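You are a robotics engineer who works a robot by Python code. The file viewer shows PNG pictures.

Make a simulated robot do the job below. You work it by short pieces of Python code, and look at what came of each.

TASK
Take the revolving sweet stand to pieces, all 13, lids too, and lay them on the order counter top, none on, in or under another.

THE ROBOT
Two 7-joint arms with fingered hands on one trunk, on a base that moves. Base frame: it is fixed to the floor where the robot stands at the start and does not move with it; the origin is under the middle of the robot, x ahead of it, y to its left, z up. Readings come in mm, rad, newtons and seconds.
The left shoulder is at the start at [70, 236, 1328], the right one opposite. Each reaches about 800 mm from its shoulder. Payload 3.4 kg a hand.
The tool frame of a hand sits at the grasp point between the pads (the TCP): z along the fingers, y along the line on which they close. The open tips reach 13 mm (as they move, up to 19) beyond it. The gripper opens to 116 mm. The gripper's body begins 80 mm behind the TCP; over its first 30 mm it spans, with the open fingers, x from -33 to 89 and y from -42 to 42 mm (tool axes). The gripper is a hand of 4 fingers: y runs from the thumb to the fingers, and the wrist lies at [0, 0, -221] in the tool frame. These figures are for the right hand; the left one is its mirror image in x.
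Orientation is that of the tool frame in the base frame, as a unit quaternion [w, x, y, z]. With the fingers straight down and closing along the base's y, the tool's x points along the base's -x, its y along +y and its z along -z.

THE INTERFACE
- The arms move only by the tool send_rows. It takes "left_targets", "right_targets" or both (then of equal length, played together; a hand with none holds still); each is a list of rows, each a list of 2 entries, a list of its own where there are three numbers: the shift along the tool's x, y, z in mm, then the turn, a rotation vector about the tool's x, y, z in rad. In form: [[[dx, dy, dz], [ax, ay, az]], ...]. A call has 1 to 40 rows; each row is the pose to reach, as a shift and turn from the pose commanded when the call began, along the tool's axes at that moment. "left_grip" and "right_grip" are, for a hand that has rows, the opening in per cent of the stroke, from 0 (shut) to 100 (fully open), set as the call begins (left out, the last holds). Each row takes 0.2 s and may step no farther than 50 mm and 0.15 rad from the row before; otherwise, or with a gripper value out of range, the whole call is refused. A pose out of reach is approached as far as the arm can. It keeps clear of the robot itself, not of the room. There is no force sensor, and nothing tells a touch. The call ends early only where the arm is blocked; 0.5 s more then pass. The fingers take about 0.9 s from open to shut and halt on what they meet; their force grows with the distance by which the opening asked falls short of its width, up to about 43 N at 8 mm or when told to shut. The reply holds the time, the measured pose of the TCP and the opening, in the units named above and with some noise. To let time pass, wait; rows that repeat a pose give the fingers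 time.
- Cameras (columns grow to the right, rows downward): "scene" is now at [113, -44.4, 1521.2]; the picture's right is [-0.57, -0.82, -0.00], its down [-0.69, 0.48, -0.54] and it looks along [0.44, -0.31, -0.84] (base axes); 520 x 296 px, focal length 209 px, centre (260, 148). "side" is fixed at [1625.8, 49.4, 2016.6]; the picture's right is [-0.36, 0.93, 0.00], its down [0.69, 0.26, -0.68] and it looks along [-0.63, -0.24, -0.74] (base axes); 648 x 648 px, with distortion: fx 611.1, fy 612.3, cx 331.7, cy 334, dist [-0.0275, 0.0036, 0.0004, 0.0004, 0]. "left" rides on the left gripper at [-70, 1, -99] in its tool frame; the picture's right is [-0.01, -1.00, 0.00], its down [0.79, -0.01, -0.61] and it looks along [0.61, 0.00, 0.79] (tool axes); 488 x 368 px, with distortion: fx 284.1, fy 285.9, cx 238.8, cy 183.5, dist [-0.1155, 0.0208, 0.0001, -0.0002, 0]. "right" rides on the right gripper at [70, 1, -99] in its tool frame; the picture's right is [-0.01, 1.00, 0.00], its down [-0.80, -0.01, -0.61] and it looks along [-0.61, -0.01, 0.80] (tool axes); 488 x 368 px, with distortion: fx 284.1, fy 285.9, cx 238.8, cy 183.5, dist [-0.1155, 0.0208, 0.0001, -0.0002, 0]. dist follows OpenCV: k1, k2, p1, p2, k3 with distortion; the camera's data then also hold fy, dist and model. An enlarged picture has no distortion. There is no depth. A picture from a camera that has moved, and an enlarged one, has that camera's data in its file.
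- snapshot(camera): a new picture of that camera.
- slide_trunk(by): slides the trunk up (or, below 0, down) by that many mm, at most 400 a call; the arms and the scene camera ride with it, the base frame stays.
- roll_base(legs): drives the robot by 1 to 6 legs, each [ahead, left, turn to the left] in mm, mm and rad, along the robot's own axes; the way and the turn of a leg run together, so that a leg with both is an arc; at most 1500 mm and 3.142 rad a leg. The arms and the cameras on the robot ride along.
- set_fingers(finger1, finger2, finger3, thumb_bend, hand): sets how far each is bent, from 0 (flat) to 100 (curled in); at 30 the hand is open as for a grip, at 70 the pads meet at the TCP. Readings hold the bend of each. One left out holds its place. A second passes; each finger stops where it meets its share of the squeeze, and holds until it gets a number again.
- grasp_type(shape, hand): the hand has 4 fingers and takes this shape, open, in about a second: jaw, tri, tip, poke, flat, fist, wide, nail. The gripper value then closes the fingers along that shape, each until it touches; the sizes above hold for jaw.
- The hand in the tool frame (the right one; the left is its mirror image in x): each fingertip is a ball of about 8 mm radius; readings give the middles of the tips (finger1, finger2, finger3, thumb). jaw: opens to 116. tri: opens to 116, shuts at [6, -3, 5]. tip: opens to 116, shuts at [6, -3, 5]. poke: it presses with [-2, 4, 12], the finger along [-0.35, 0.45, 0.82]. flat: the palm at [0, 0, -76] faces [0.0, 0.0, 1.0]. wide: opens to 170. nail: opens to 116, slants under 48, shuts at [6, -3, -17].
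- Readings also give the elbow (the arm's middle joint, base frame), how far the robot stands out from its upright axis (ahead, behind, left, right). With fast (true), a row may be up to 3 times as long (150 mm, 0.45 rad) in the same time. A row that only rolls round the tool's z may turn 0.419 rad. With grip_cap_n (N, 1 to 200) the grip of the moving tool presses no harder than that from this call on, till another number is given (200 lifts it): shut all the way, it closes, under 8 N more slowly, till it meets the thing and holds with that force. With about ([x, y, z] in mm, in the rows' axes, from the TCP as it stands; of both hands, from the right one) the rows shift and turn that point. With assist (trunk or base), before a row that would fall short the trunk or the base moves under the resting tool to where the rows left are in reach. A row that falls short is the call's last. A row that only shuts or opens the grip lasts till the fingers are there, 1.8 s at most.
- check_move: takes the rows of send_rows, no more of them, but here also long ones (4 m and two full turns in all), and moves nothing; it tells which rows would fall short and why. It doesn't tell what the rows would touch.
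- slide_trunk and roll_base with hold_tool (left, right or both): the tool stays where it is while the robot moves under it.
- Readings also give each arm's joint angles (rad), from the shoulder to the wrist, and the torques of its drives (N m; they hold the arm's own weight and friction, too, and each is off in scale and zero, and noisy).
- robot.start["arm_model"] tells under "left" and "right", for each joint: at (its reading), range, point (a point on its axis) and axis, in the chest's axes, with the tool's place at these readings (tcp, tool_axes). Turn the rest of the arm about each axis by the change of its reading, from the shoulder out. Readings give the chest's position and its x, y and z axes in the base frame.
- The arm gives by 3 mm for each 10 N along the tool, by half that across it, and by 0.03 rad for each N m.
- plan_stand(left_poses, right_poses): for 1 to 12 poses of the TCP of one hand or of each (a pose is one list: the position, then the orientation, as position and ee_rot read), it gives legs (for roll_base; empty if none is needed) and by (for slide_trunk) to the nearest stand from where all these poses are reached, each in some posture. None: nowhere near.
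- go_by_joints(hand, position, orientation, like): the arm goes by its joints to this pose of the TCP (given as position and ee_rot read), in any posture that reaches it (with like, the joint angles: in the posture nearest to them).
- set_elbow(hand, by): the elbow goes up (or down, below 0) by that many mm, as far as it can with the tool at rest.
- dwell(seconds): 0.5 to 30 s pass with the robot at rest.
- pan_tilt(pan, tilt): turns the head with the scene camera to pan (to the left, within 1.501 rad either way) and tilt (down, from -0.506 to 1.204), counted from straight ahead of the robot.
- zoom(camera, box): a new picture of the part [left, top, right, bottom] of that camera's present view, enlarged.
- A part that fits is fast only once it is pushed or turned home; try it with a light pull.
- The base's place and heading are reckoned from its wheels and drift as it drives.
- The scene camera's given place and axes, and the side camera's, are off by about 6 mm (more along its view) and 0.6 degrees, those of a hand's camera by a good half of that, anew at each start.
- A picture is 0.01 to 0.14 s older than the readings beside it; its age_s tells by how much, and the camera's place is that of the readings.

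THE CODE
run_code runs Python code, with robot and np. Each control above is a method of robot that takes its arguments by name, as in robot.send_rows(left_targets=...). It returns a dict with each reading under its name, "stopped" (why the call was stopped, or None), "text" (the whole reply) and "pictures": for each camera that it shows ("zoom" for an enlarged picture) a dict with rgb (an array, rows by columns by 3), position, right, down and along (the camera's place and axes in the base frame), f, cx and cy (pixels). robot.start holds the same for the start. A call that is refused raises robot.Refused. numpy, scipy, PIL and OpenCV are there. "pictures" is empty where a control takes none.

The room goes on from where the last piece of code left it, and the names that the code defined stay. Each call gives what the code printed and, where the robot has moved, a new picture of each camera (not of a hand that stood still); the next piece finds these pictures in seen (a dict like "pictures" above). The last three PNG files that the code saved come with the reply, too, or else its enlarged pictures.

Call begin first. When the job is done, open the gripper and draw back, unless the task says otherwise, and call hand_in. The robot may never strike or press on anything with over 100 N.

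Request:
begin()

```text
The code runs in /workdir/runs/start0.
t: 0.0
left_position: [471.1, -66.6, 1386.1]
left_ee_rot: [0.0, -0.001, 1.0, 0.0]
left_opening: 115.9
left_shape: jaw
left_bend: [30.0, 30.0, 30.0, 30.0]
left_fingertips: [[-19.7, 66.1, 5.4], [18.7, 66.2, 4.4], [19.0, -65.8, 5.5], [-19.6, -65.9, 5.1]]
left_joint angles: [2.147, -0.271, -1.454, 0.538, -1.222, 2.009, -0.649]
left_joint torques: [10.78, 4.19, 2.39, -1.32, 0.15, -0.09, 0.13]
left_elbow: [283.7, 134.7, 1472.4]
right_position: [372.0, -441.2, 1380.3]
right_ee_rot: [0.0, 0.0, 1.0, 0.001]
right_opening: 116.0
right_shape: jaw
right_bend: [30.0, 30.0, 30.0, 30.0]
right_fingertips: [[19.4, 66.4, 4.9], [-18.8, 65.9, 4.6], [-19.1, -65.6, 5.3], [19.5, -66.6, 5.1]]
right_joint angles: [0.127, 2.327, 0.094, 1.55, -0.81, 1.78, 1.621]
right_joint torques: [5.43, 7.99, 4.25, -3.74, 0.01, -0.03, -0.01]
right_elbow: [73.2, -431.3, 1519.3]
trunk travel left (down, up): [-835.0, 105.0]
robot x, y, heading: [0.9, -0.0, -0.001]
stands out: [567.0, 263.0, 298.0, 518.0]
chest position: [3.2, -2.3, 1328.0]
chest axes: [[1.0, 0.0, -0.0023], [0.0, 1.0, 0.0019], [0.0023, -0.0019, 1.0]]
head pan, tilt: [-0.609, 1.004]
at 0 s; pictures: scene, right, left, side
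```

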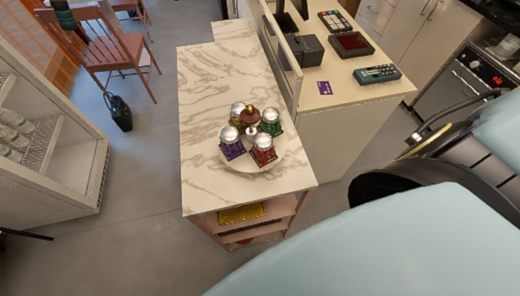

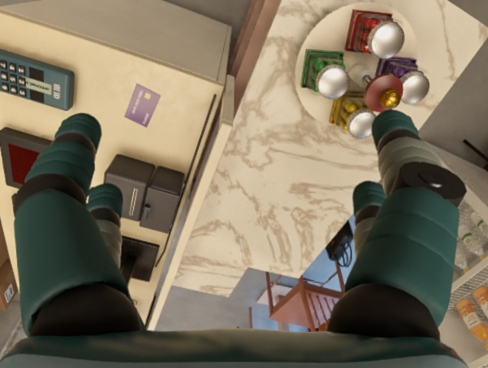

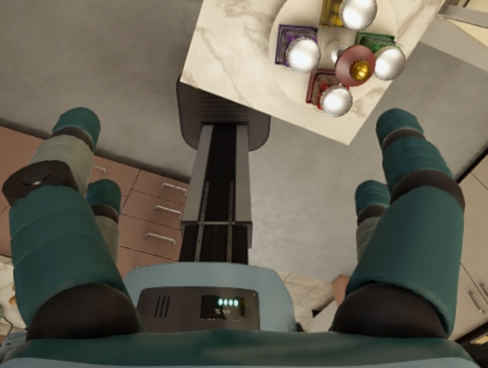

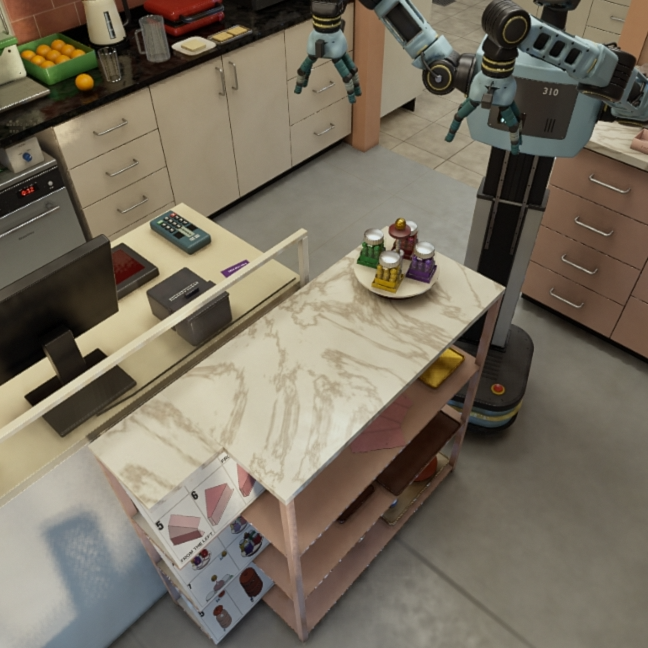

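```python
from PIL import Image
import cv2
def sv(p,name): Image.fromarray(p['rgb']).save(name)
r=robot.zoom(camera='side',box=[340,200,450,310]); sv(r['pictures']['zoom'],'a.png')
r=robot.zoom(camera='scene',box=[205,90,300,185]); sv(r['pictures']['zoom'],'b.png')
r=robot.zoom(camera='side',box=[110,440,310,648]); sv(r['pictures']['zoom'],'c.png')
print(r['pictures']['zoom']['rgb'].shape, {k:v for k,v in r['pictures']['zoom'].items() if k!='rgb'})
print(robot.start.keys()); print(robot.start['arm_model'])
```

```text
(648, 648, 3) {'position': array([1625.8,   49.4, 2016.6]), 'right': array([-0.3551,  0.9348,  0.    ]), 'down': array([ 0.6883,  0.2615, -0.6766]), 'along': array([-0.6325, -0.2403, -0.7363]), 'f': 1879.4, 'cx': 701.9, 'cy': -325.6, 'age_s': 0.072}
dict_keys(['stopped', 'text', 't', 'left_position', 'left_ee_rot', 'left_opening', 'left_shape', 'left_bend', 'left_fingertips', 'left_joint angles', 'left_joint torques', 'left_elbow', 'right_position', 'right_ee_rot', 'right_opening', 'right_shape', 'right_bend', 'right_fingertips', 'right_joint angles', 'right_joint torques', 'right_elbow', 'trunk travel left (down, up)', 'robot x, y, heading', 'stands out', 'chest position', 'chest axes', 'head pan, tilt', 'pictures', 'arm_model'])
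{'left': {'at': [2.14693, -0.27122, -1.45438, 0.53721, -1.22191, 2.0094, -0.64891], 'range': [[-1.15192, 2.96706], [-0.40143, 2.56563], [-2.56563, 2.56563], [0.03491, 2.51327], [-2.86234, 2.86234], [-2.00713, 2.00713], [-3.00197, 3.00197]], 'point': [[67.0, 171.7, -0.1], [67.0, 238.6, -0.2], [133.2, 216.7, 43.1], [279.4, 138.1, 142.7], [351.4, 88.0, 193.2], [464.2, -60.4, 281.8], [464.4, -60.6, 226.8]], 'axis': [[0.0, -1.0, 0.0019], [-0.5467, 0.0016, 0.8373], [-0.8067, 0.2669, -0.5272], [0.517, -0.1134, -0.8484], [-0.5465, 0.7191, -0.4292], [0.7958, 0.6055, 0.0011], [-0.0039, 0.0033, 1.0]], 'slides': [False, False, False, False, False, False, False], 'tcp': [465.1, -61.2, 60.4], 'tool_axes': [[-1.0, -0.0015, -0.0039], [-0.0015, 1.0, -0.0033], [0.0039, -0.0033, -1.0]]}, 'right': {'at': [0.12723, 2.32583, 0.09495, 1.54933, -0.80931, 1.78041, 1.62124], 'range': [[-1.15192, 2.96706], [-0.40143, 2.56563], [-2.56563, 2.56563], [0.03491, 2.51327], [-2.86234, 2.86234], [-2.00713, 2.00713], [-3.00197, 3.00197]], 'point': [[67.0, -166.7, 0.6], [67.0, -233.6, 0.7], [59.7, -293.2, 56.6], [70.8, -430.5, 192.6], [162.5, -446.6, 232.5], [363.9, -436.3, 276.2], [364.1, -436.5, 221.2]], 'axis': [[0.0, -1.0, 0.0019], [-0.9916, -0.0002, -0.1292], [-0.0886, -0.7269, 0.681], [-0.1877, 0.6836, 0.7053], [0.9761, 0.0498, 0.2115], [-0.0503, 0.9987, -0.003], [0.0037, -0.0028, -1.0]], 'slides': [False, False, False, False, False, False, False], 'tcp': [364.8, -436.9, 54.8], 'tool_axes': [[-1.0, 0.0001, -0.0037], [0.0001, 1.0, -0.0028], [0.0037, -0.0028, -1.0]]}}
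at 0 s; pictures: a.png, b.png, c.png
```

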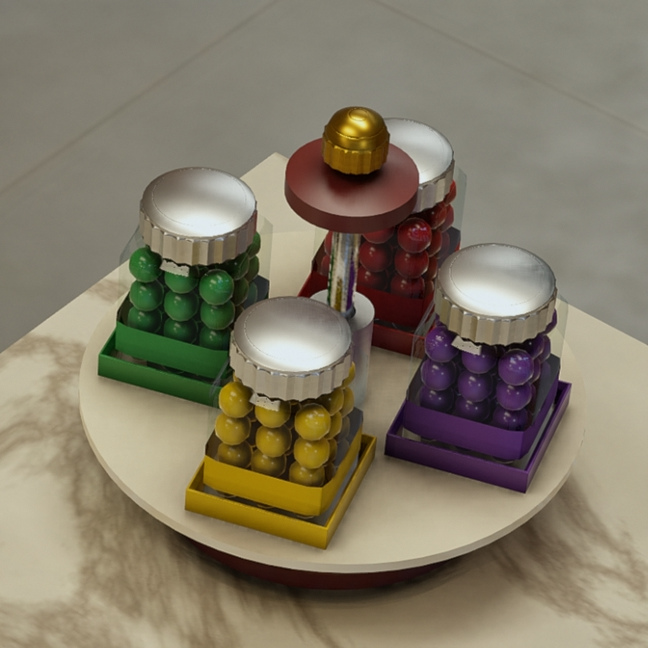

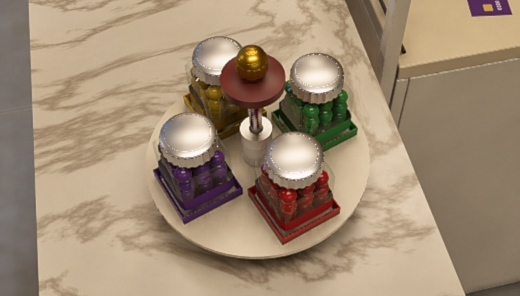

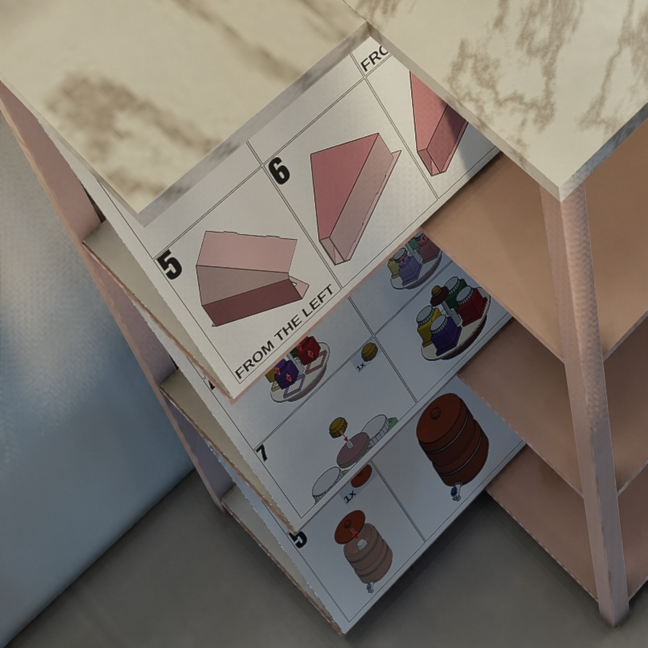

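```python
r=robot.zoom(camera='side',box=[175,505,275,605]); sv(r['pictures']['zoom'],'a.png')
r=robot.zoom(camera='left',box=[255,0,425,130]); sv(r['pictures']['zoom'],'b.png')
r=robot.zoom(camera='right',box=[280,0,460,145]); sv(r['pictures']['zoom'],'c.png')
```

```text
at 0 s; pictures: a.png, b.png, c.png
```

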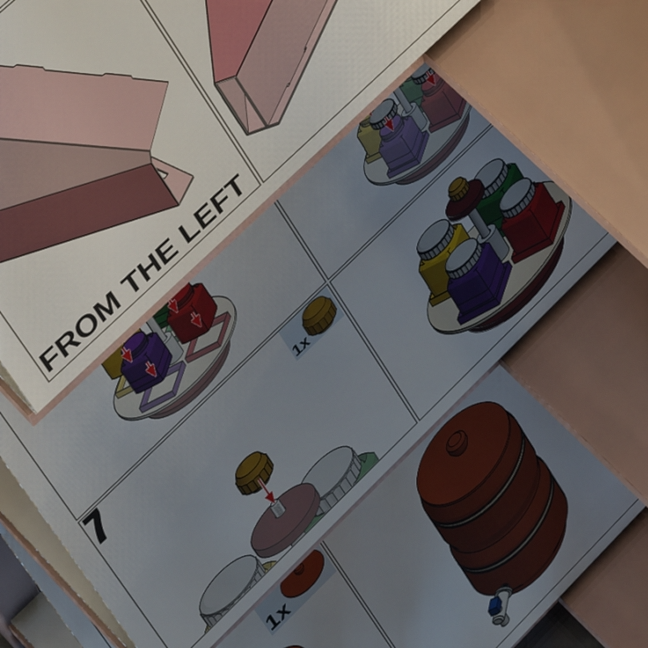

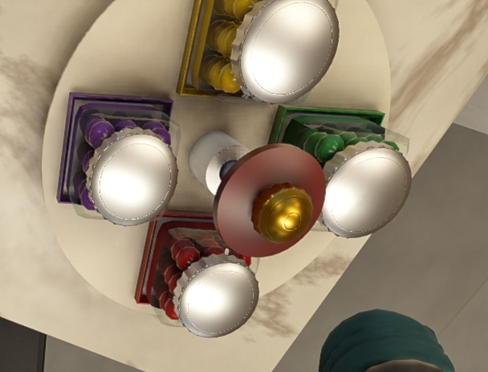

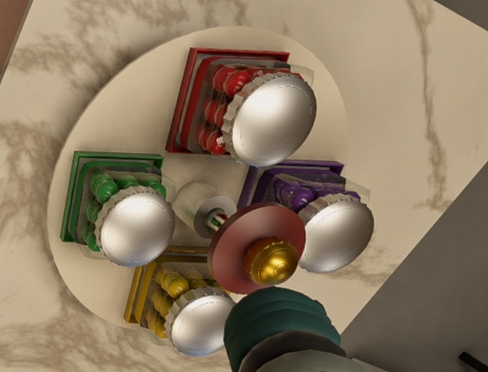

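```python
from scipy.spatial.transform import Rotation as Rot
np.set_printoptions(precision=3,suppress=True,linewidth=150)
def Kof(p):
    return np.array([[p['f'],0,p['cx']],[0,p.get('fy',p['f']),p['cy']],[0,0,1.]]), np.array(p.get('dist',[0,0,0,0,0]),float)
def ray(p,uv):
    K,d=Kof(p)
    x,y=cv2.undistortPoints(np.array([[uv]],float),K,d)[0,0]
    v=x*np.array(p['right'])+y*np.array(p['down'])+np.array(p['along'])
    return np.array(p['position'],float),v/np.linalg.norm(v)
def onz(p,uv,z):
    o,v=ray(p,uv); return o+v*(z-o[2])/v[2]
def tri(*obs):
    A=np.zeros((3,3));b=np.zeros(3);R=[]
    for p,uv in obs:
        o,v=ray(p,uv);M=np.eye(3)-np.outer(v,v);A+=M;b+=M@o;R.append((o,M))
    X=np.linalg.solve(A,b)
    return X,np.array([np.linalg.norm(M@(X-o)) for o,M in R])
def proj(p,X):
    K,d=Kof(p);X=np.atleast_2d(X).astype(float)
    Rm=np.array([p['right'],p['down'],p['along']]);C=(X-np.array(p['position']))@Rm.T
    uv,_=cv2.projectPoints(C,np.zeros(3),np.zeros(3),K,d);return uv[:,0]
S=robot.start['pictures']
for k in S: print(k,{a:b for a,b in S[k].items() if a!='rgb'})
print(tri((S['side'],(505,289)),(S['scene'],(183.5,216))))
print(tri((S['side'],(288,501)),(S['scene'],(177,47))))
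print(tri((S['side'],(152,511)),(S['scene'],(211,21))))
zs=robot.zoom(camera='side',box=[340,200,450,310])['pictures']['zoom']
zc=robot.zoom(camera='scene',box=[205,90,300,185])['pictures']['zoom']
zl=robot.zoom(camera='left',box=[255,0,425,130])['pictures']['zoom']
zr=robot.zoom(camera='right',box=[280,0,460,145])['pictures']['zoom']
for n,a,b,c,d in [('knob',(356,133),(252,60),(284,215),(271,262)),('green',(198,201),(316,75),(367,192),(137,228)),('yellow',(291,335),(216,57),(291,48),(203,322)),('purple',(498,280),(186,135),(133,180),(336,235)),('red',(402,150),(294,156),(220,298),(274,122))]:
    print(n,tri((zs,a),(zc,b),(zl,c),(zr,d)), tri((zl,c),(zr,d)))
```

```text
scene {'position': array([ 113. ,  -44.4, 1521.2]), 'right': array([-0.572, -0.82 , -0.   ]), 'down': array([-0.693,  0.483, -0.535]), 'along': array([ 0.439, -0.306, -0.845]), 'f': 208.9, 'cx': 260.0, 'cy': 148.0, 'age_s': 0.074}
right {'position': array([ 300.8, -440.5, 1479. ]), 'right': array([ 0.009,  1.   , -0.   ]), 'down': array([ 0.795, -0.007,  0.606]), 'along': array([ 0.606, -0.005, -0.795]), 'f': 284.1, 'cx': 238.8, 'cy': 183.5, 'fy': 285.9, 'dist': array([-0.116,  0.021,  0.   , -0.   ,  0.   ]), 'model': 'radial', 'age_s': 0.087}
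left {'position': array([ 540.9,  -65.4, 1486.5]), 'right': array([ 0.011, -1.   ,  0.   ]), 'down': array([-0.795, -0.008,  0.607]), 'along': array([-0.607, -0.007, -0.795]), 'f': 284.1, 'cx': 238.8, 'cy': 183.5, 'fy': 285.9, 'dist': array([-0.116,  0.021,  0.   , -0.   ,  0.   ]), 'model': 'radial', 'age_s': 0.097}
side {'position': array([1625.8,   49.4, 2016.6]), 'right': array([-0.355,  0.935,  0.   ]), 'down': array([ 0.688,  0.262, -0.677]), 'along': array([-0.632, -0.24 , -0.736]), 'f': 611.1, 'cx': 331.7, 'cy': 334.0, 'fy': 612.3, 'dist': array([-0.028,  0.004,  0.   ,  0.   ,  0.   ]), 'model': 'radial', 'age_s': 0.072}
(array([365.632,  52.769, 912.206]), array([6.461, 6.461]))
(array([1126.576, -245.884,  924.64 ]), array([15.236, 15.236]))
(array([1237.322, -486.827,  926.564]), array([19.442, 19.442]))
knob (array([ 439.437, -230.741, 1108.229]), array([8.982, 9.846, 1.682, 1.553])) (array([ 439.53 , -230.462, 1105.086]), array([0.229, 0.229]))
green (array([ 436.084, -297.522, 1052.052]), array([9.   , 9.239, 2.677, 0.94 ])) (array([ 437.07 , -297.622, 1050.391]), array([1.629, 1.629]))
yellow (array([ 506.726, -233.622, 1051.594]), array([8.57 , 8.038, 1.227, 3.076])) (array([ 506.427, -234.446, 1048.273]), array([1.467, 1.467]))
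purple (array([ 443.086, -162.216, 1052.188]), array([8.146, 8.212, 0.703, 2.162])) (array([ 442.428, -162.171, 1049.877]), array([1.004, 1.004]))
red (array([ 372.711, -226.625, 1052.199]), array([10.404,  9.347,  2.778,  0.464])) (array([ 373.816, -227.267, 1050.952]), array([1.306, 1.306]))
at 0 s; pictures: 009_zoom.png, 010_zoom.png, 011_zoom.png
```

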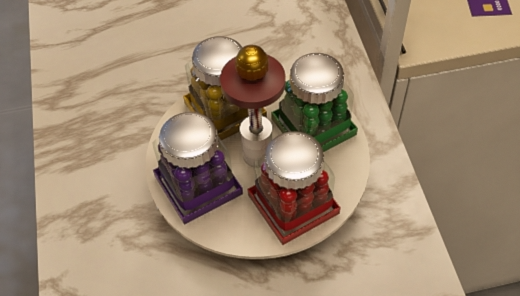

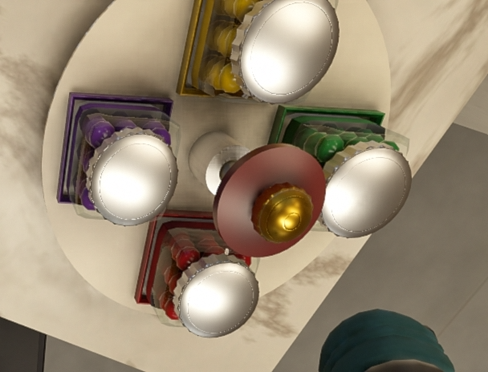

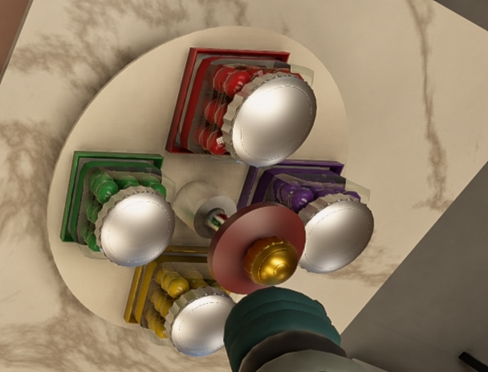

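```python
r=robot.zoom(camera='side',box=[365,240,415,290]); sv(r['pictures']['zoom'],'a.png')
r=robot.zoom(camera='side',box=[378,212,428,262]); sv(r['pictures']['zoom'],'b.png')
r=robot.zoom(camera='side',box=[330,330,490,530]); sv(r['pictures']['zoom'],'c.png')
```

```text
at 0 s; pictures: a.png, b.png, c.png
```

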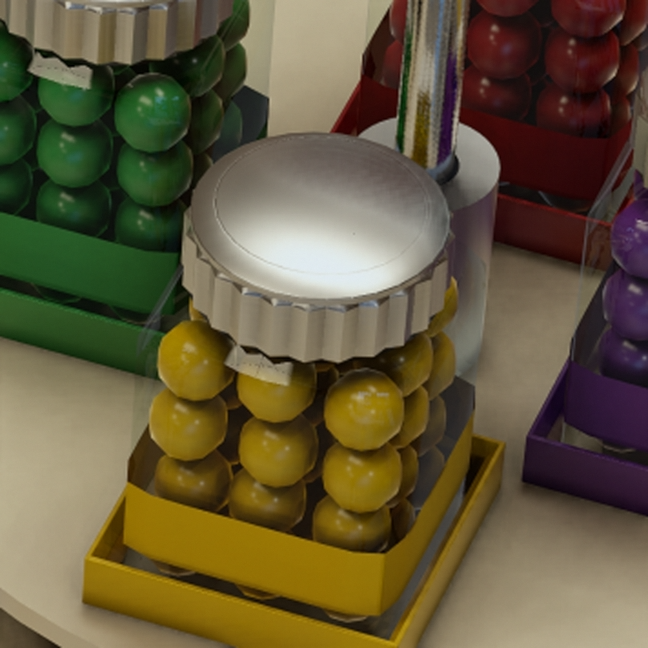

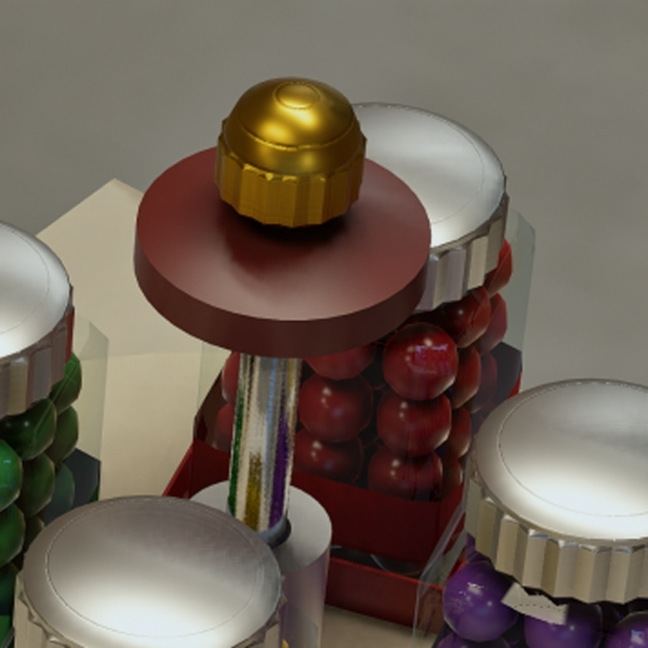

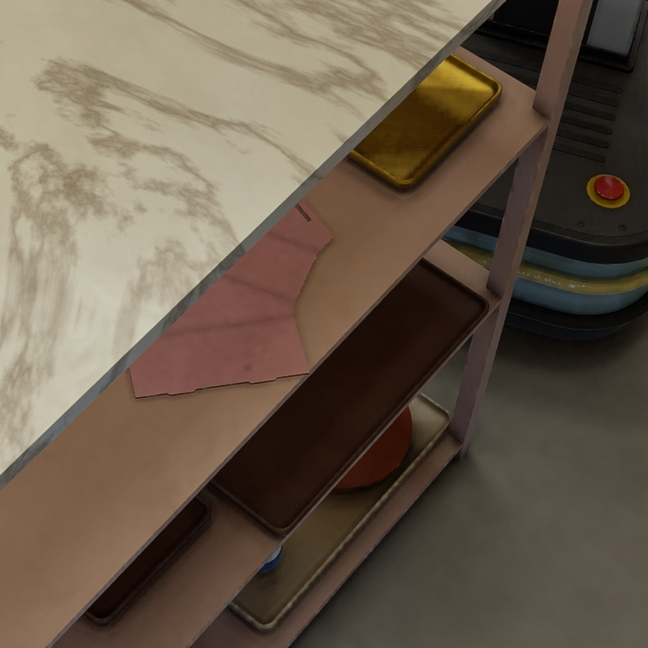

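```python
r=robot.zoom(camera='side',box=[195,545,240,600]); sv(r['pictures']['zoom'],'a.png')
r=robot.zoom(camera='side',box=[222,508,268,560]); sv(r['pictures']['zoom'],'b.png')
r=robot.zoom(camera='scene',box=[0,0,260,296]); sv(r['pictures']['zoom'],'c.png')
for uv in [(100,214),(0,222),(112,140),(125,130),(155,104),(50,238)]: print(uv,onz(S['scene'],uv,0))
for uv in [(183.5,216),(318,184),(177,47),(213,42),(211,21),(249,19)]: print('top',uv,onz(S['scene'],uv,920))
for uv in [(505,289),(288,501),(225,452),(152,511),(90,445),(356.5,246)]: print('top side',uv,onz(S['side'],uv,920))
print(tri((S['left'],(181,80)),(S['scene'],(183.5,216))),tri((S['left'],(349,145)),(S['scene'],(318,184))))
```

```text
(100, 214) [1101.042  668.396    0.   ]
(0, 222) [1445.336 1259.312    0.   ]
(112, 140) [1720.82   429.424    0.   ]
(125, 130) [1767.765  303.284    0.   ]
(155, 104) [1926.836  -34.974    0.   ]
(50, 238) [1125.652  984.047    0.   ]
top (183.5, 216) [362.674  45.107 920.   ]
top (318, 184) [ 216.313 -333.429  920.   ]
top (177, 47) [1140.761 -263.728  920.   ]
top (213, 42) [1077.642 -429.064  920.   ]
top (211, 21) [1264.612 -516.087  920.   ]
top (249, 19) [1162.075 -700.637  920.   ]
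top side (505, 289) [373.146  59.102 920.   ]
top side (288, 501) [1127.062 -231.367  920.   ]
top side (225, 452) [1072.381 -397.587  920.   ]
top side (152, 511) [1240.505 -468.6    920.   ]
top side (90, 445) [1159.013 -670.688  920.   ]
top side (356.5, 246) [ 345.691 -362.404  920.   ]
(array([364.491,  47.144, 916.119]), array([1.447, 1.447])) (array([ 217.423, -332.438,  912.455]), array([4.164, 4.164]))
at 0 s; pictures: a.png, b.png, c.png
```

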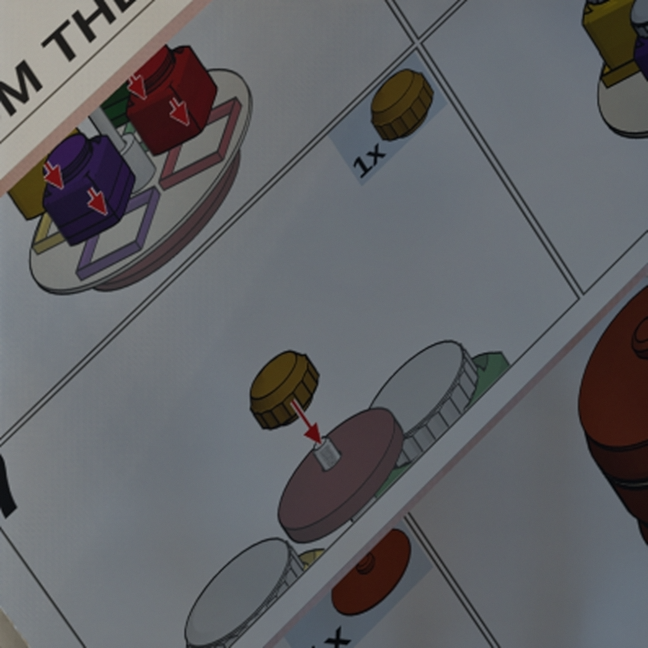

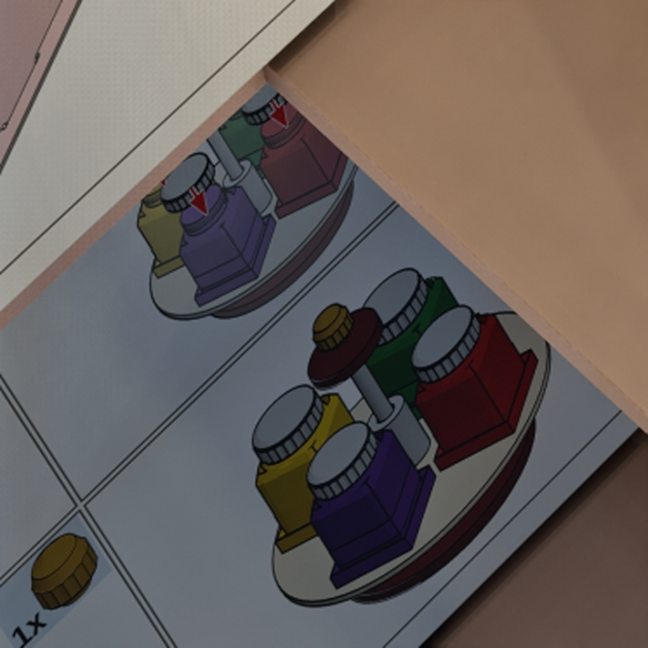

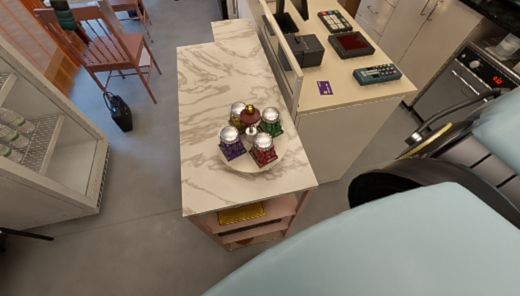

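```python
ims=[]
for pan,tilt in [(-1.3,0.5),(-0.3,0.4),(0.6,0.6),(1.4,0.7)]:
    r=robot.pan_tilt(pan=pan,tilt=tilt)
    p=r['pictures'].get('scene') or robot.snapshot(camera='scene')['pictures']['scene']
    ims.append(p['rgb'])
Image.fromarray(np.vstack([np.hstack(ims[:2]),np.hstack(ims[2:])])).save('a.png')
r=robot.pan_tilt(pan=-0.55,tilt=0.95)
print(r['text'])
```

```text
t: 8.6
left_position: [470.8, -66.8, 1386.0]
left_ee_rot: [-0.001, -0.001, 1.0, 0.0]
left_opening: 115.9
left_shape: jaw
left_bend: [30.0, 30.0, 30.0, 30.0]
left_fingertips: [[-19.7, 66.1, 5.4], [18.7, 66.2, 4.4], [19.0, -65.8, 5.5], [-19.6, -65.9, 5.1]]
left_joint angles: [2.147, -0.274, -1.454, 0.534, -1.222, 2.011, -0.649]
left_joint torques: [11.23, 3.44, 2.55, -1.2, 0.12, -0.09, 0.13]
left_elbow: [284.0, 132.7, 1471.6]
right_position: [371.9, -441.5, 1380.4]
right_ee_rot: [-0.001, 0.0, 1.0, 0.001]
right_opening: 116.0
right_shape: jaw
right_bend: [30.0, 30.0, 30.0, 30.0]
right_fingertips: [[19.4, 66.4, 4.9], [-18.8, 65.9, 4.6], [-19.1, -65.6, 5.3], [19.5, -66.6, 5.1]]
right_joint angles: [0.126, 2.327, 0.094, 1.546, -0.808, 1.782, 1.62]
right_joint torques: [5.44, 7.97, 3.92, -3.76, 0.03, -0.07, -0.05]
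right_elbow: [74.1, -431.8, 1520.3]
trunk travel left (down, up): [-835.0, 105.0]
robot x, y, heading: [0.9, -0.0, -0.001]
stands out: [567.0, 263.0, 299.0, 518.0]
chest position: [3.2, -2.3, 1328.0]
chest axes: [[1.0, 0.0, -0.0023], [0.0, 1.0, 0.0019], [0.0023, -0.0019, 1.0]]
head pan, tilt: [-0.552, 0.948]
at 9 s; pictures: scene, side, a.png
```

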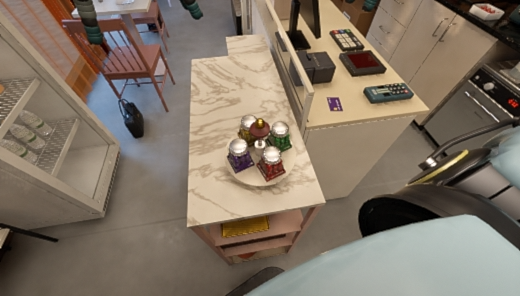

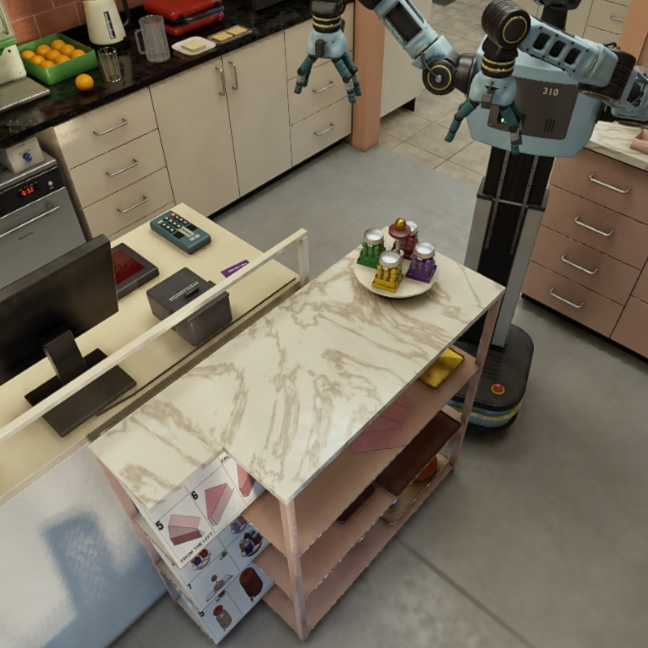

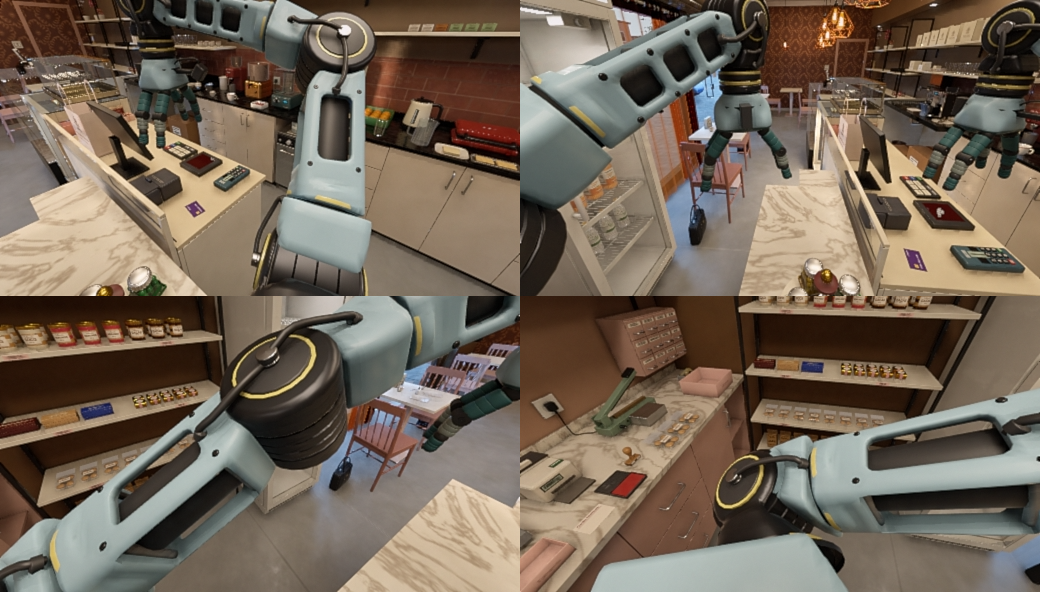

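```python
from scipy.optimize import least_squares
AM=robot.start['arm_model']
last=r
def q2R(q): return Rot.from_quat([q[1],q[2],q[3],q[0]]).as_matrix()
def R2q(R):
    q=Rot.from_matrix(R).as_quat(); return [float(q[3]),float(q[0]),float(q[1]),float(q[2])]
def Rz(a): return Rot.from_rotvec([0,0,a]).as_matrix()
D0=np.diag([-1.,1,-1])
def Rdown(deg): return Rz(np.radians(deg))@D0
def yawof(R): return np.degrees(np.arctan2(-R[0,1],R[1,1]))
def meas(h,r=None):
    r=r or last
    return np.array(r[h+'_position'],float),q2R(r[h+'_ee_rot'])
def fk(h,q,chest=None,pts=False):
    m=AM[h];Rc=np.eye(3);t=np.zeros(3);P=[]
    for i in range(7):
        a=np.array(m['axis'][i]);a=a/np.linalg.norm(a);p=np.array(m['point'][i])
        P.append(Rc@p+t)
        Ri=Rot.from_rotvec(a*(q[i]-m['at'][i])).as_matrix()
        t=Rc@(p-Ri@p)+t;Rc=Rc@Ri
    pos=Rc@np.array(m['tcp'])+t;R=Rc@np.array(m['tool_axes']).T
    if chest is None: chest=(np.array(last['chest position']),np.array(last['chest axes']).T)
    cp,cR=chest
    if pts: return cp+cR@pos,cR@R,[cp+cR@x for x in P]
    return cp+cR@pos,cR@R
def ik(h,pos,R,q0,chest=None,w=0.5):
    rg=np.array(AM[h]['range']);q0=np.clip(np.array(q0,float),rg[:,0]+.06,rg[:,1]-.06)
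    def f(q):
        p,Rr=fk(h,q,chest)
        return np.r_[p-pos,200*Rot.from_matrix(Rr@R.T).as_rotvec(),w*(q-q0)]
    s=least_squares(f,q0,bounds=(rg[:,0]+.05,rg[:,1]-.05))
    return s.x,np.linalg.norm(s.fun[:6])
cmd={h:meas(h) for h in('left','right')}
def upd(r):
    global last
    last=r; return r
def sync(*hs):
    for h in hs or ('left','right'): cmd[h]=meas(h)
def st(h):
    p,R=meas(h)
    print(h,'t',last['t'],'pos',p,'yaw %.1f'%yawof(R),'z-axis',R[:,2],'open',last[h+'_opening'],'q',np.array(last[h+'_joint angles']),'stopped',last['stopped'])
def interp(p0,R0,p1,R1,step,astep):
    rv=Rot.from_matrix(R0.T@R1).as_rotvec()
    n=max(1,int(np.ceil(np.linalg.norm(p1-p0)/step-1e-6)),int(np.ceil(np.linalg.norm(rv)/astep-1e-6)))
    return [(p0+(p1-p0)*k/n,R0@Rot.from_rotvec(rv*k/n).as_matrix()) for k in range(1,n+1)]
def torows(h,poses):
    p0,R0=cmd[h]
    return [[(R0.T@(p-p0)).tolist(),Rot.from_matrix(R0.T@R).as_rotvec().tolist()] for p,R in poses]
def play(h,poses,grip=None,**kw):
    i=0
    while i<len(poses):
        j=i
        while j<len(poses) and j-i<40 and Rot.from_matrix(cmd[h][1].T@poses[j][1]).magnitude()<2.9: j+=1
        a={h+'_targets':torows(h,poses[i:j])}
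        if grip is not None and i==0: a[h+'_grip']=grip
        r=upd(robot.send_rows(**a,**kw))
        cmd[h]=poses[j-1]
        p,R=meas(h);e=np.linalg.norm(p-cmd[h][0]);ea=Rot.from_matrix(R.T@cmd[h][1]).magnitude()
        if r['stopped'] or 'short' in r['text']:
            print('STOP',r['stopped'],'err',e,ea);print([l for l in r['text'].split('\n') if not l.startswith(('left_','right_','chest','trunk','head','stands','robot x'))]);sync(h);return False
        if e>4 or ea>0.04: print('off by',p-cmd[h][0],ea)
        i=j
    return True
def goto(h,pos=None,R=None,grip=None,step=35,astep=0.14,**kw):
    p0,R0=cmd[h]
    pos=p0 if pos is None else np.array(pos,float)
    R=R0 if R is None else (Rdown(R) if np.isscalar(R) else R)
    return play(h,interp(p0,R0,pos,R,step,astep),grip,**kw)
def rel(h,d,**kw): return goto(h,cmd[h][0]+np.array(d,float),**kw)
def turn(h,deg,dz=0,astep=0.14,**kw):
    p0,R0=cmd[h];n=max(1,int(np.ceil(abs(np.radians(deg))/astep)))
    return play(h,[(p0+np.array([0,0,dz*k/n]),Rz(np.radians(deg)*k/n)@R0) for k in range(1,n+1)],**kw)
def grip(h,g,n=1,**kw): return play(h,[cmd[h]]*n,g,**kw)
def gbj(h,pos,R,like=None):
    R=Rdown(R) if np.isscalar(R) else R
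    a=dict(hand=h,position=[float(x) for x in pos],orientation=R2q(R))
    if like is not None: a['like']=[float(x) for x in like]
    r=upd(robot.go_by_joints(**a));sync(h);st(h)
def snap(c): return robot.snapshot(camera=c)['pictures'][c]
def zoom(c,box): return robot.zoom(camera=c,box=[int(x) for x in box])['pictures']['zoom']
for h in cmd: print(fk(h,last[h+'_joint angles'])[0],meas(h)[0])
ch=(np.array([3.2,-2.3,1328.]),np.eye(3))
for z in (1250,1100,1040,950):
  for yw in (-90,0,90):
    q,e=ik('right',np.array([440,-230,z]),Rdown(yw),[0.5,1.0,0.3,1.3,-1.2,1.0,0-np.radians(yw)],ch); print(z,yw,q,round(e,1),fk('right',q,ch,True)[2][3])
```

```text
[ 467.994  -64.032 1387.1  ] [ 470.8  -66.8 1386. ]
[ 368.    -439.823 1381.441] [ 371.9 -441.5 1380.4]
1250 -90 [-0.211  2.516  0.082  1.852 -0.317  1.088  2.952] 96.6 [ 144.255 -393.778 1541.301]
1250 0 [-0.407  2.516  0.531  1.838 -0.757  1.306  2.177] 0.0 [ 183.54  -383.925 1530.819]
1250 90 [-0.408  2.516  0.532  1.837 -0.757  1.306  0.607] 0.0 [ 183.661 -383.918 1530.756]
1100 -90 [ 2.107  0.783 -2.516  1.473 -0.657  1.194  2.952] 125.3 [ 258.743 -416.72  1414.621]
1100 0 [ 0.853  0.841 -0.738  1.96  -1.919  1.957  2.425] 0.0 [ 232.554 -427.169 1216.14 ]
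1100 90 [ 0.854  0.841 -0.739  1.959 -1.919  1.957  0.854] 0.0 [ 232.628 -427.109 1216.145]
1040 -90 [ 0.114  0.096  0.142  2.074 -2.812  1.957  2.952] 85.4 [ 129.794 -266.704 1062.037]
1040 0 [ 0.585  0.717 -0.577  1.933 -2.176  1.957  2.301] 0.0 [ 210.154 -404.109 1162.18 ]
1040 90 [ 0.586  0.716 -0.577  1.932 -2.176  1.957  0.73 ] 0.0 [ 210.239 -404.043 1162.184]
950 -90 [ 0.167  0.114  0.104  1.804 -2.812  1.957  2.952] 61.4 [ 143.897 -270.402 1066.044]
950 0 [ 0.33   0.532 -0.444  1.811 -2.501  1.854  2.095] 0.0 [ 173.548 -364.351 1108.635]
950 90 [ 0.33   0.531 -0.444  1.811 -2.501  1.854  0.524] 0.0 [ 173.663 -364.315 1108.668]
at 9 s; pictures: none, as the robot has not moved
```

```python
q,e=ik('left',np.array([380,300,1330]),Rdown(180),[0.127,2.0,-0.094,1.55,0.81,1.78,-1.62]);print(q,e,fk('left',q,None,True)[2][3])
goto('left',[430,250,1386]);st('left')
goto('right',[400,-230,1280],0);st('right')
```

```text
[ 2.025  1.093 -1.302  2.25  -1.153  1.957 -2.952] 145.7866664182459 [ 201.936  466.484 1400.875]
off by [-2.1  3.4 -0.8] 0.0
left t 11.8 pos [ 427.9  253.4 1385.2] yaw 0.1 z-axis [-0.002 -0.    -1.   ] open 115.9 q [ 2.466  0.84  -1.883  1.557 -0.984  1.946 -0.833] stopped None
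right t 14.0 pos [ 398.5 -228.7 1276.9] yaw -0.0 z-axis [-0.002  0.    -1.   ] open 116.0 q [-0.305  2.375  0.621  1.965 -0.803  1.436  2.292] stopped None
at 14 s; pictures: scene, right, left, side
```

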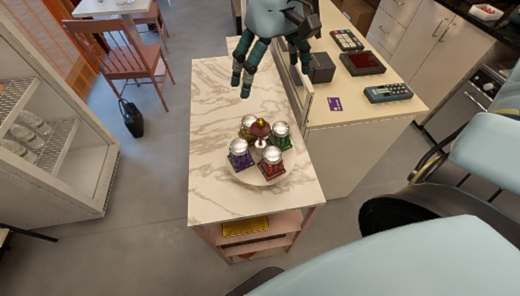

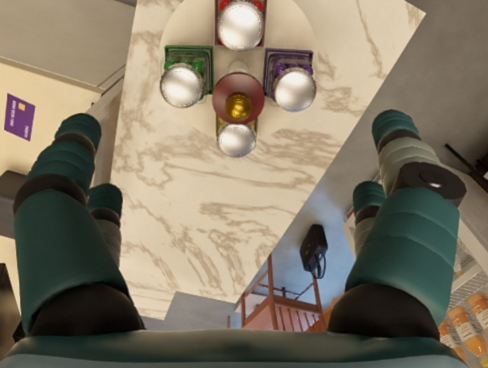

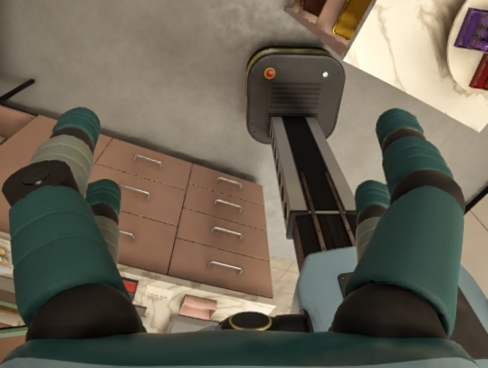

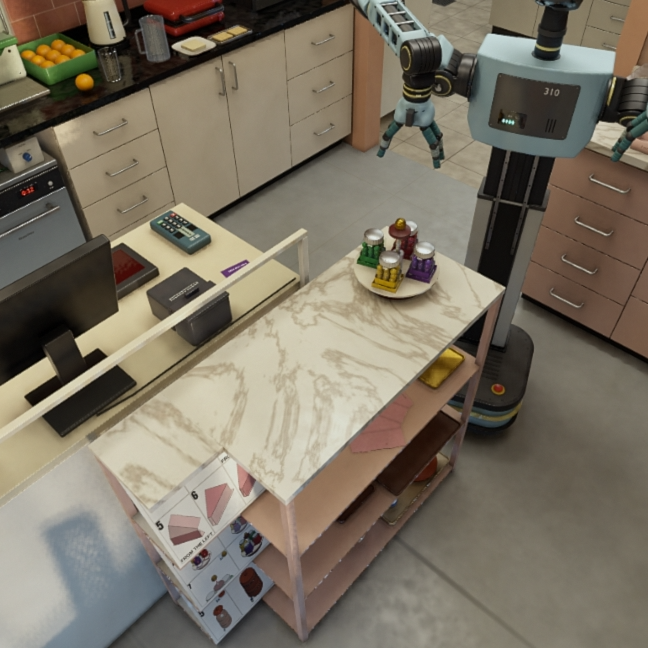

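```python
sync()
def fine(h,pos,R=None,tol=0.7,n=2,**kw):
    pos=np.array(pos,float); R=cmd[h][1] if R is None else (Rdown(R) if np.isscalar(R) else R)
    ok=goto(h,pos,R,**kw)
    for i in range(n):
        if not ok: break
        p,Rm=meas(h)
        if np.linalg.norm(p-pos)<tol and Rot.from_matrix(Rm.T@R).magnitude()<0.005: break
        sync(h); ok=goto(h,pos,R)
    return ok
views=[]
def view(h='right'):
    r=upd(robot.dwell(seconds=0.5)); p=snap(h); views.append((h,p,meas(h))); return p
for pos,yw in [((400,-230,1220),0),((440,-230,1200),-30),((440,-260,1200),45),((440,-260,1200),90),((470,-230,1220),135),((480,-230,1200),180),((440,-180,1200),225),((440,-180,1200),270)]:
    goto('right',pos,yw); st('right'); view()
ims=[v[1]['rgb'] for v in views]
Image.fromarray(np.vstack([np.hstack(ims[:4]),np.hstack(ims[4:])])).save('a.png')
```

```text
right t 15.6 pos [ 399.3 -231.3 1218.5] yaw -0.0 z-axis [ 0.004 -0.004 -1.   ] open 116.0 q [-0.361  2.367  0.545  2.07  -0.895  1.278  2.332] stopped None
right t 17.7 pos [ 440.3 -231.7 1202.8] yaw -30.0 z-axis [-0.002 -0.001 -1.   ] open 116.0 q [-0.517  2.426  0.581  1.92  -0.911  1.246  2.798] stopped None
right t 20.7 pos [ 441.4 -260.9 1202.5] yaw 44.9 z-axis [ 0.001 -0.002 -1.   ] open 116.0 q [-0.611  2.238  0.719  1.913 -1.072  1.391  1.506] stopped None
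right t 22.9 pos [ 441.1 -261.1 1203. ] yaw 89.8 z-axis [ 0.003 -0.003 -1.   ] open 116.0 q [-0.675  2.196  0.806  1.915 -1.119  1.438  0.745] stopped None
off by [-0.1  0.6  4.2] 0.002870357066022063
right t 25.1 pos [ 469.9 -229.4 1224.2] yaw 135.0 z-axis [ 0.001 -0.003 -1.   ] open 116.0 q [-0.798  2.327  0.953  1.758 -1.084  1.482 -0.026] stopped None
right t 27.3 pos [ 479.1 -231.6 1202.8] yaw 179.9 z-axis [ 0.004  0.002 -1.   ] open 116.0 q [-0.899  2.309  1.012  1.74  -1.15   1.47  -0.806] stopped None
right t 29.5 pos [ 439.8 -181.9 1202.4] yaw -135.0 z-axis [ 0.005 -0.007 -1.   ] open 116.0 q [-0.887  2.34   1.072  1.909 -1.138  1.449 -1.393] stopped None
right t 31.8 pos [ 438.5 -180.3 1203.5] yaw -90.2 z-axis [ 0.004 -0.001 -1.   ] open 116.0 q [-0.895  2.34   1.086  1.906 -1.138  1.456 -2.175] stopped None
at 32 s; pictures: scene, right, side, a.png
```

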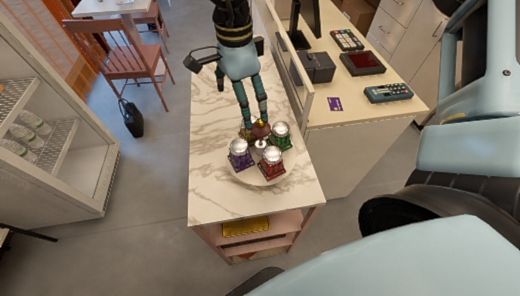

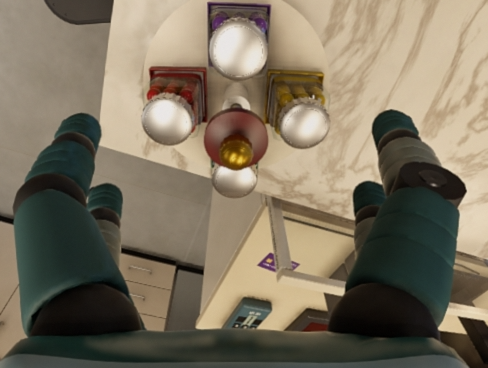

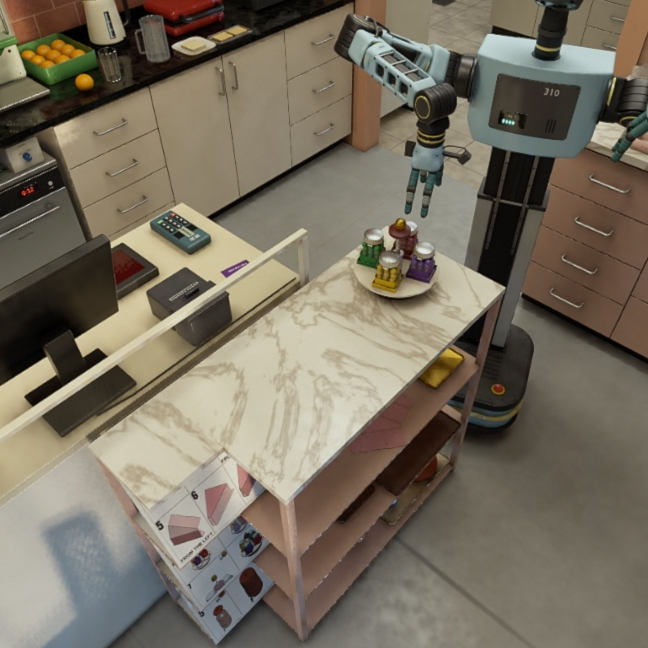

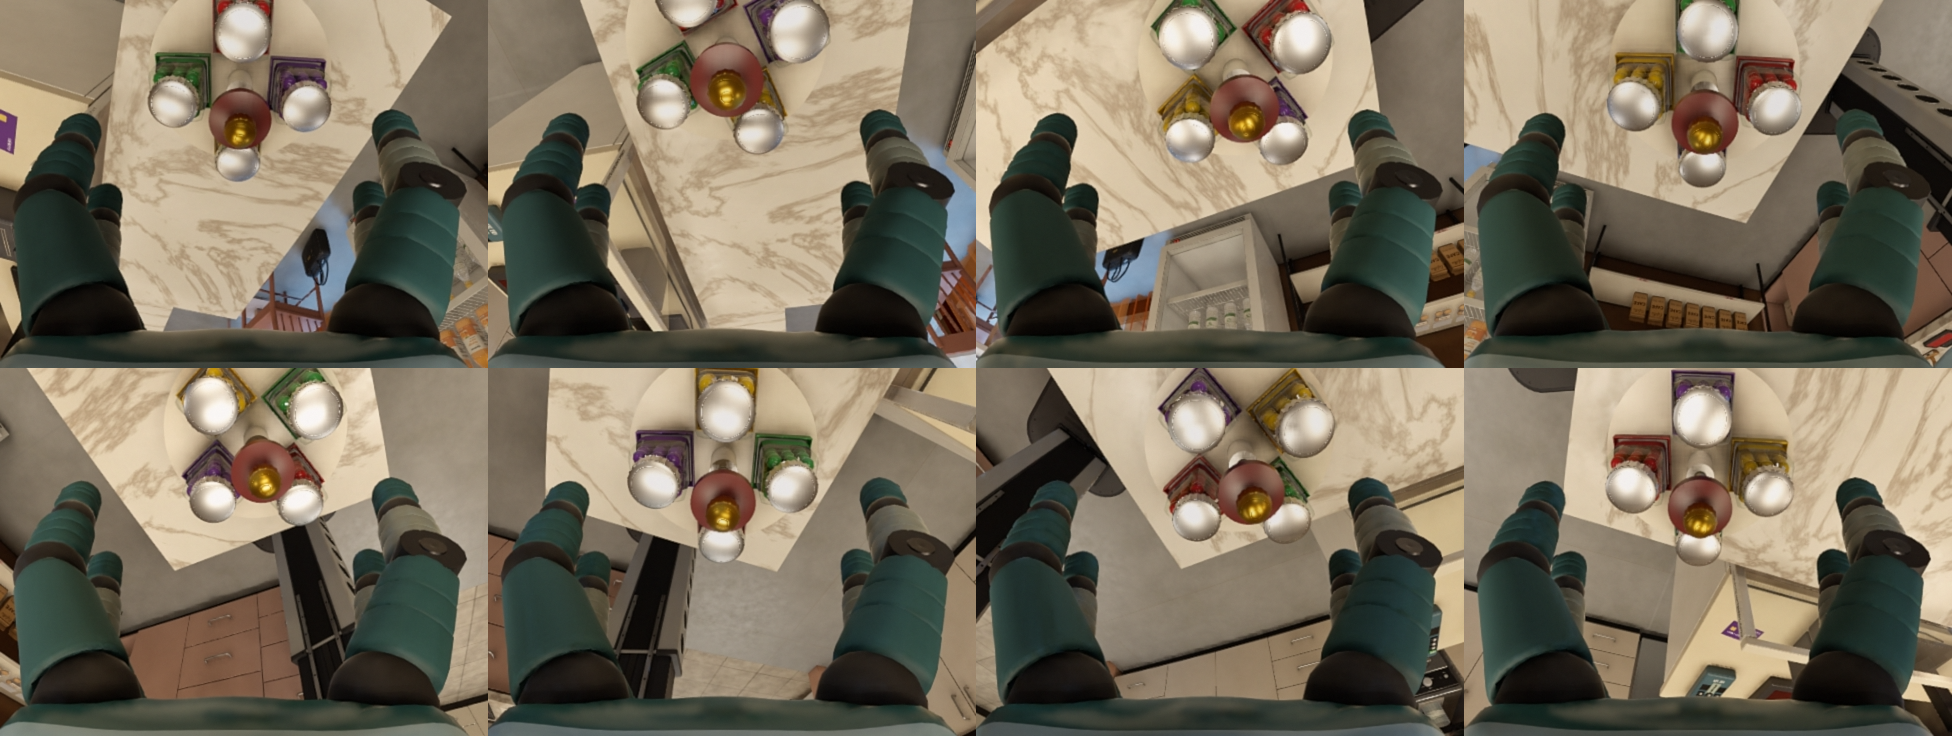

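```python
def rect(p,z,x0=150,x1=950,y0=-600,y1=100,s=1.0):
    xs=np.arange(x1,x0,-s);ys=np.arange(y1,y0,-s)   # rows: x falling, cols: y falling
    X,Y=np.meshgrid(xs,ys,indexing='ij');P=np.stack([X,Y,np.full_like(X,z)],-1).reshape(-1,3)
    K,d=Kof(p);Rm=np.array([p['right'],p['down'],p['along']]);C=(P-np.array(p['position']))@Rm.T
    zz=np.maximum(C[:,2],1e-3);x=C[:,0]/zz;y=C[:,1]/zz;r2=x*x+y*y;k=1+d[0]*r2+d[1]*r2*r2
    u=K[0,0]*(x*k+2*d[2]*x*y+d[3]*(r2+2*x*x))+K[0,2];v=K[1,1]*(y*k+d[2]*(r2+2*y*y)+2*d[3]*x*y)+K[1,2]
    u[(r2>2.5)|(C[:,2]<1)]=-10
    mu=u.reshape(X.shape).astype(np.float32);mv=v.reshape(X.shape).astype(np.float32)
    return cv2.remap(p['rgb'],mu,mv,cv2.INTER_CUBIC),mu,mv
A0=np.array([364.,47]);U=np.array([0.932,-0.362]);W=np.array([-0.362,-0.932])
def uw(P): P=np.array(P)[...,:2]-A0; return np.stack([P@U,P@W],-1)
def xy(u,w): return A0+u*U+w*W
handmask=np.ones((368,488),np.uint8)
cv2.fillPoly(handmask,[np.array([[0,170],[50,105],[110,105],[130,180],[150,320],[325,320],[345,180],[365,105],[425,100],[488,170],[488,368],[0,368]])],0)
sift=cv2.SIFT_create(contrastThreshold=0.01)
def feats(p,z):
    im,mu,mv=rect(p,z);g=cv2.cvtColor(im,cv2.COLOR_RGB2GRAY)
    m=cv2.remap(handmask,mu,mv,cv2.INTER_NEAREST);m=cv2.erode(m,np.ones((9,9)))
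    kp,de=sift.detectAndCompute(g,m*255);pt=np.array([k.pt for k in kp]);P=np.stack([950-pt[:,1],100-pt[:,0],np.full(len(pt),z)],-1)
    c=uw(P);ok=(c[:,0]>10)&(c[:,0]<800)&(c[:,1]>10)&(c[:,1]<395)&(np.hypot(P[:,0]-440,P[:,1]+230)>135)
    return P[ok],de[ok],proj(p,P[ok])
def matches(V,z,tol=20):
    F=[feats(v[1],z) for v in V];M=[]
    for i in range(len(V)):
        for j in range(i):
            if len(F[i][0])<2 or len(F[j][0])<2: continue
            for a,b in cv2.BFMatcher().knnMatch(F[i][1],F[j][1],k=2):
                if a.distance<0.75*b.distance and np.linalg.norm(F[i][0][a.queryIdx]-F[j][0][a.trainIdx])<tol: M.append((i,j,F[i][2][a.queryIdx],F[j][2][a.trainIdx]))
    return M
def corr(p,c):
    Rm=np.array([p['right'],p['down'],p['along']]).T;q=dict(p)
    R2=Rm@Rot.from_rotvec(c[3:6]).as_matrix();q['position']=np.array(p['position'])+Rm@c[:3];q['right'],q['down'],q['along']=R2.T;return q
def onz_many(p,uv,z):
    K,d=Kof(p);n=cv2.undistortPoints(np.array(uv,float).reshape(-1,1,2),K,d)[:,0]
    v=n[:,:1]*p['right']+n[:,1:]*p['down']+p['along'];o=np.array(p['position'])
    return o+v*((z-o[2])/v[:,2])[:,None]
def calib(V,z0=915):
    M=matches(V,z0);I=np.array([m[0] for m in M]);J=np.array([m[1] for m in M]);a=np.array([m[2] for m in M]);b=np.array([m[3] for m in M])
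    def f(x,prior=True):
        c=np.r_[x[:3],x[3:6]/1000];Pa=np.zeros((len(M),3));Pb=Pa.copy()
        for k,v in enumerate(V):
            p=corr(v[1],c)
            if (I==k).any():Pa[I==k]=onz_many(p,a[I==k],x[6])
            if (J==k).any():Pb[J==k]=onz_many(p,b[J==k],x[6])
        e=(Pa-Pb)[:,:2].ravel()
        return np.r_[e,x[:3]/3,x[3:6]/6] if prior else e
    x0=np.r_[np.zeros(6),z0];s=least_squares(f,x0,loss='soft_l1',f_scale=0.7)
    print(len(M),'before',np.median(abs(f(x0,0))),'after',np.median(abs(f(s.x,0))),s.x, np.sqrt(np.diag(np.linalg.inv(s.jac.T@s.jac))))
    return np.r_[s.x[:3],s.x[3:6]/1000],s.x[6]
V=views+[('right',S['right'],None)]
cR,ZT=calib(V)
CC={'right':cR,'left':np.zeros(6)}
```

```text
2243 before 3.1699484723559124 after 0.8645698417344079 [   3.248  126.528 -166.454    7.746   -3.828    5.582 1122.152] [0.183 5.919 7.861 0.329 0.473 0.382 9.764]
at 32 s; pictures: none, as the robot has not moved
```

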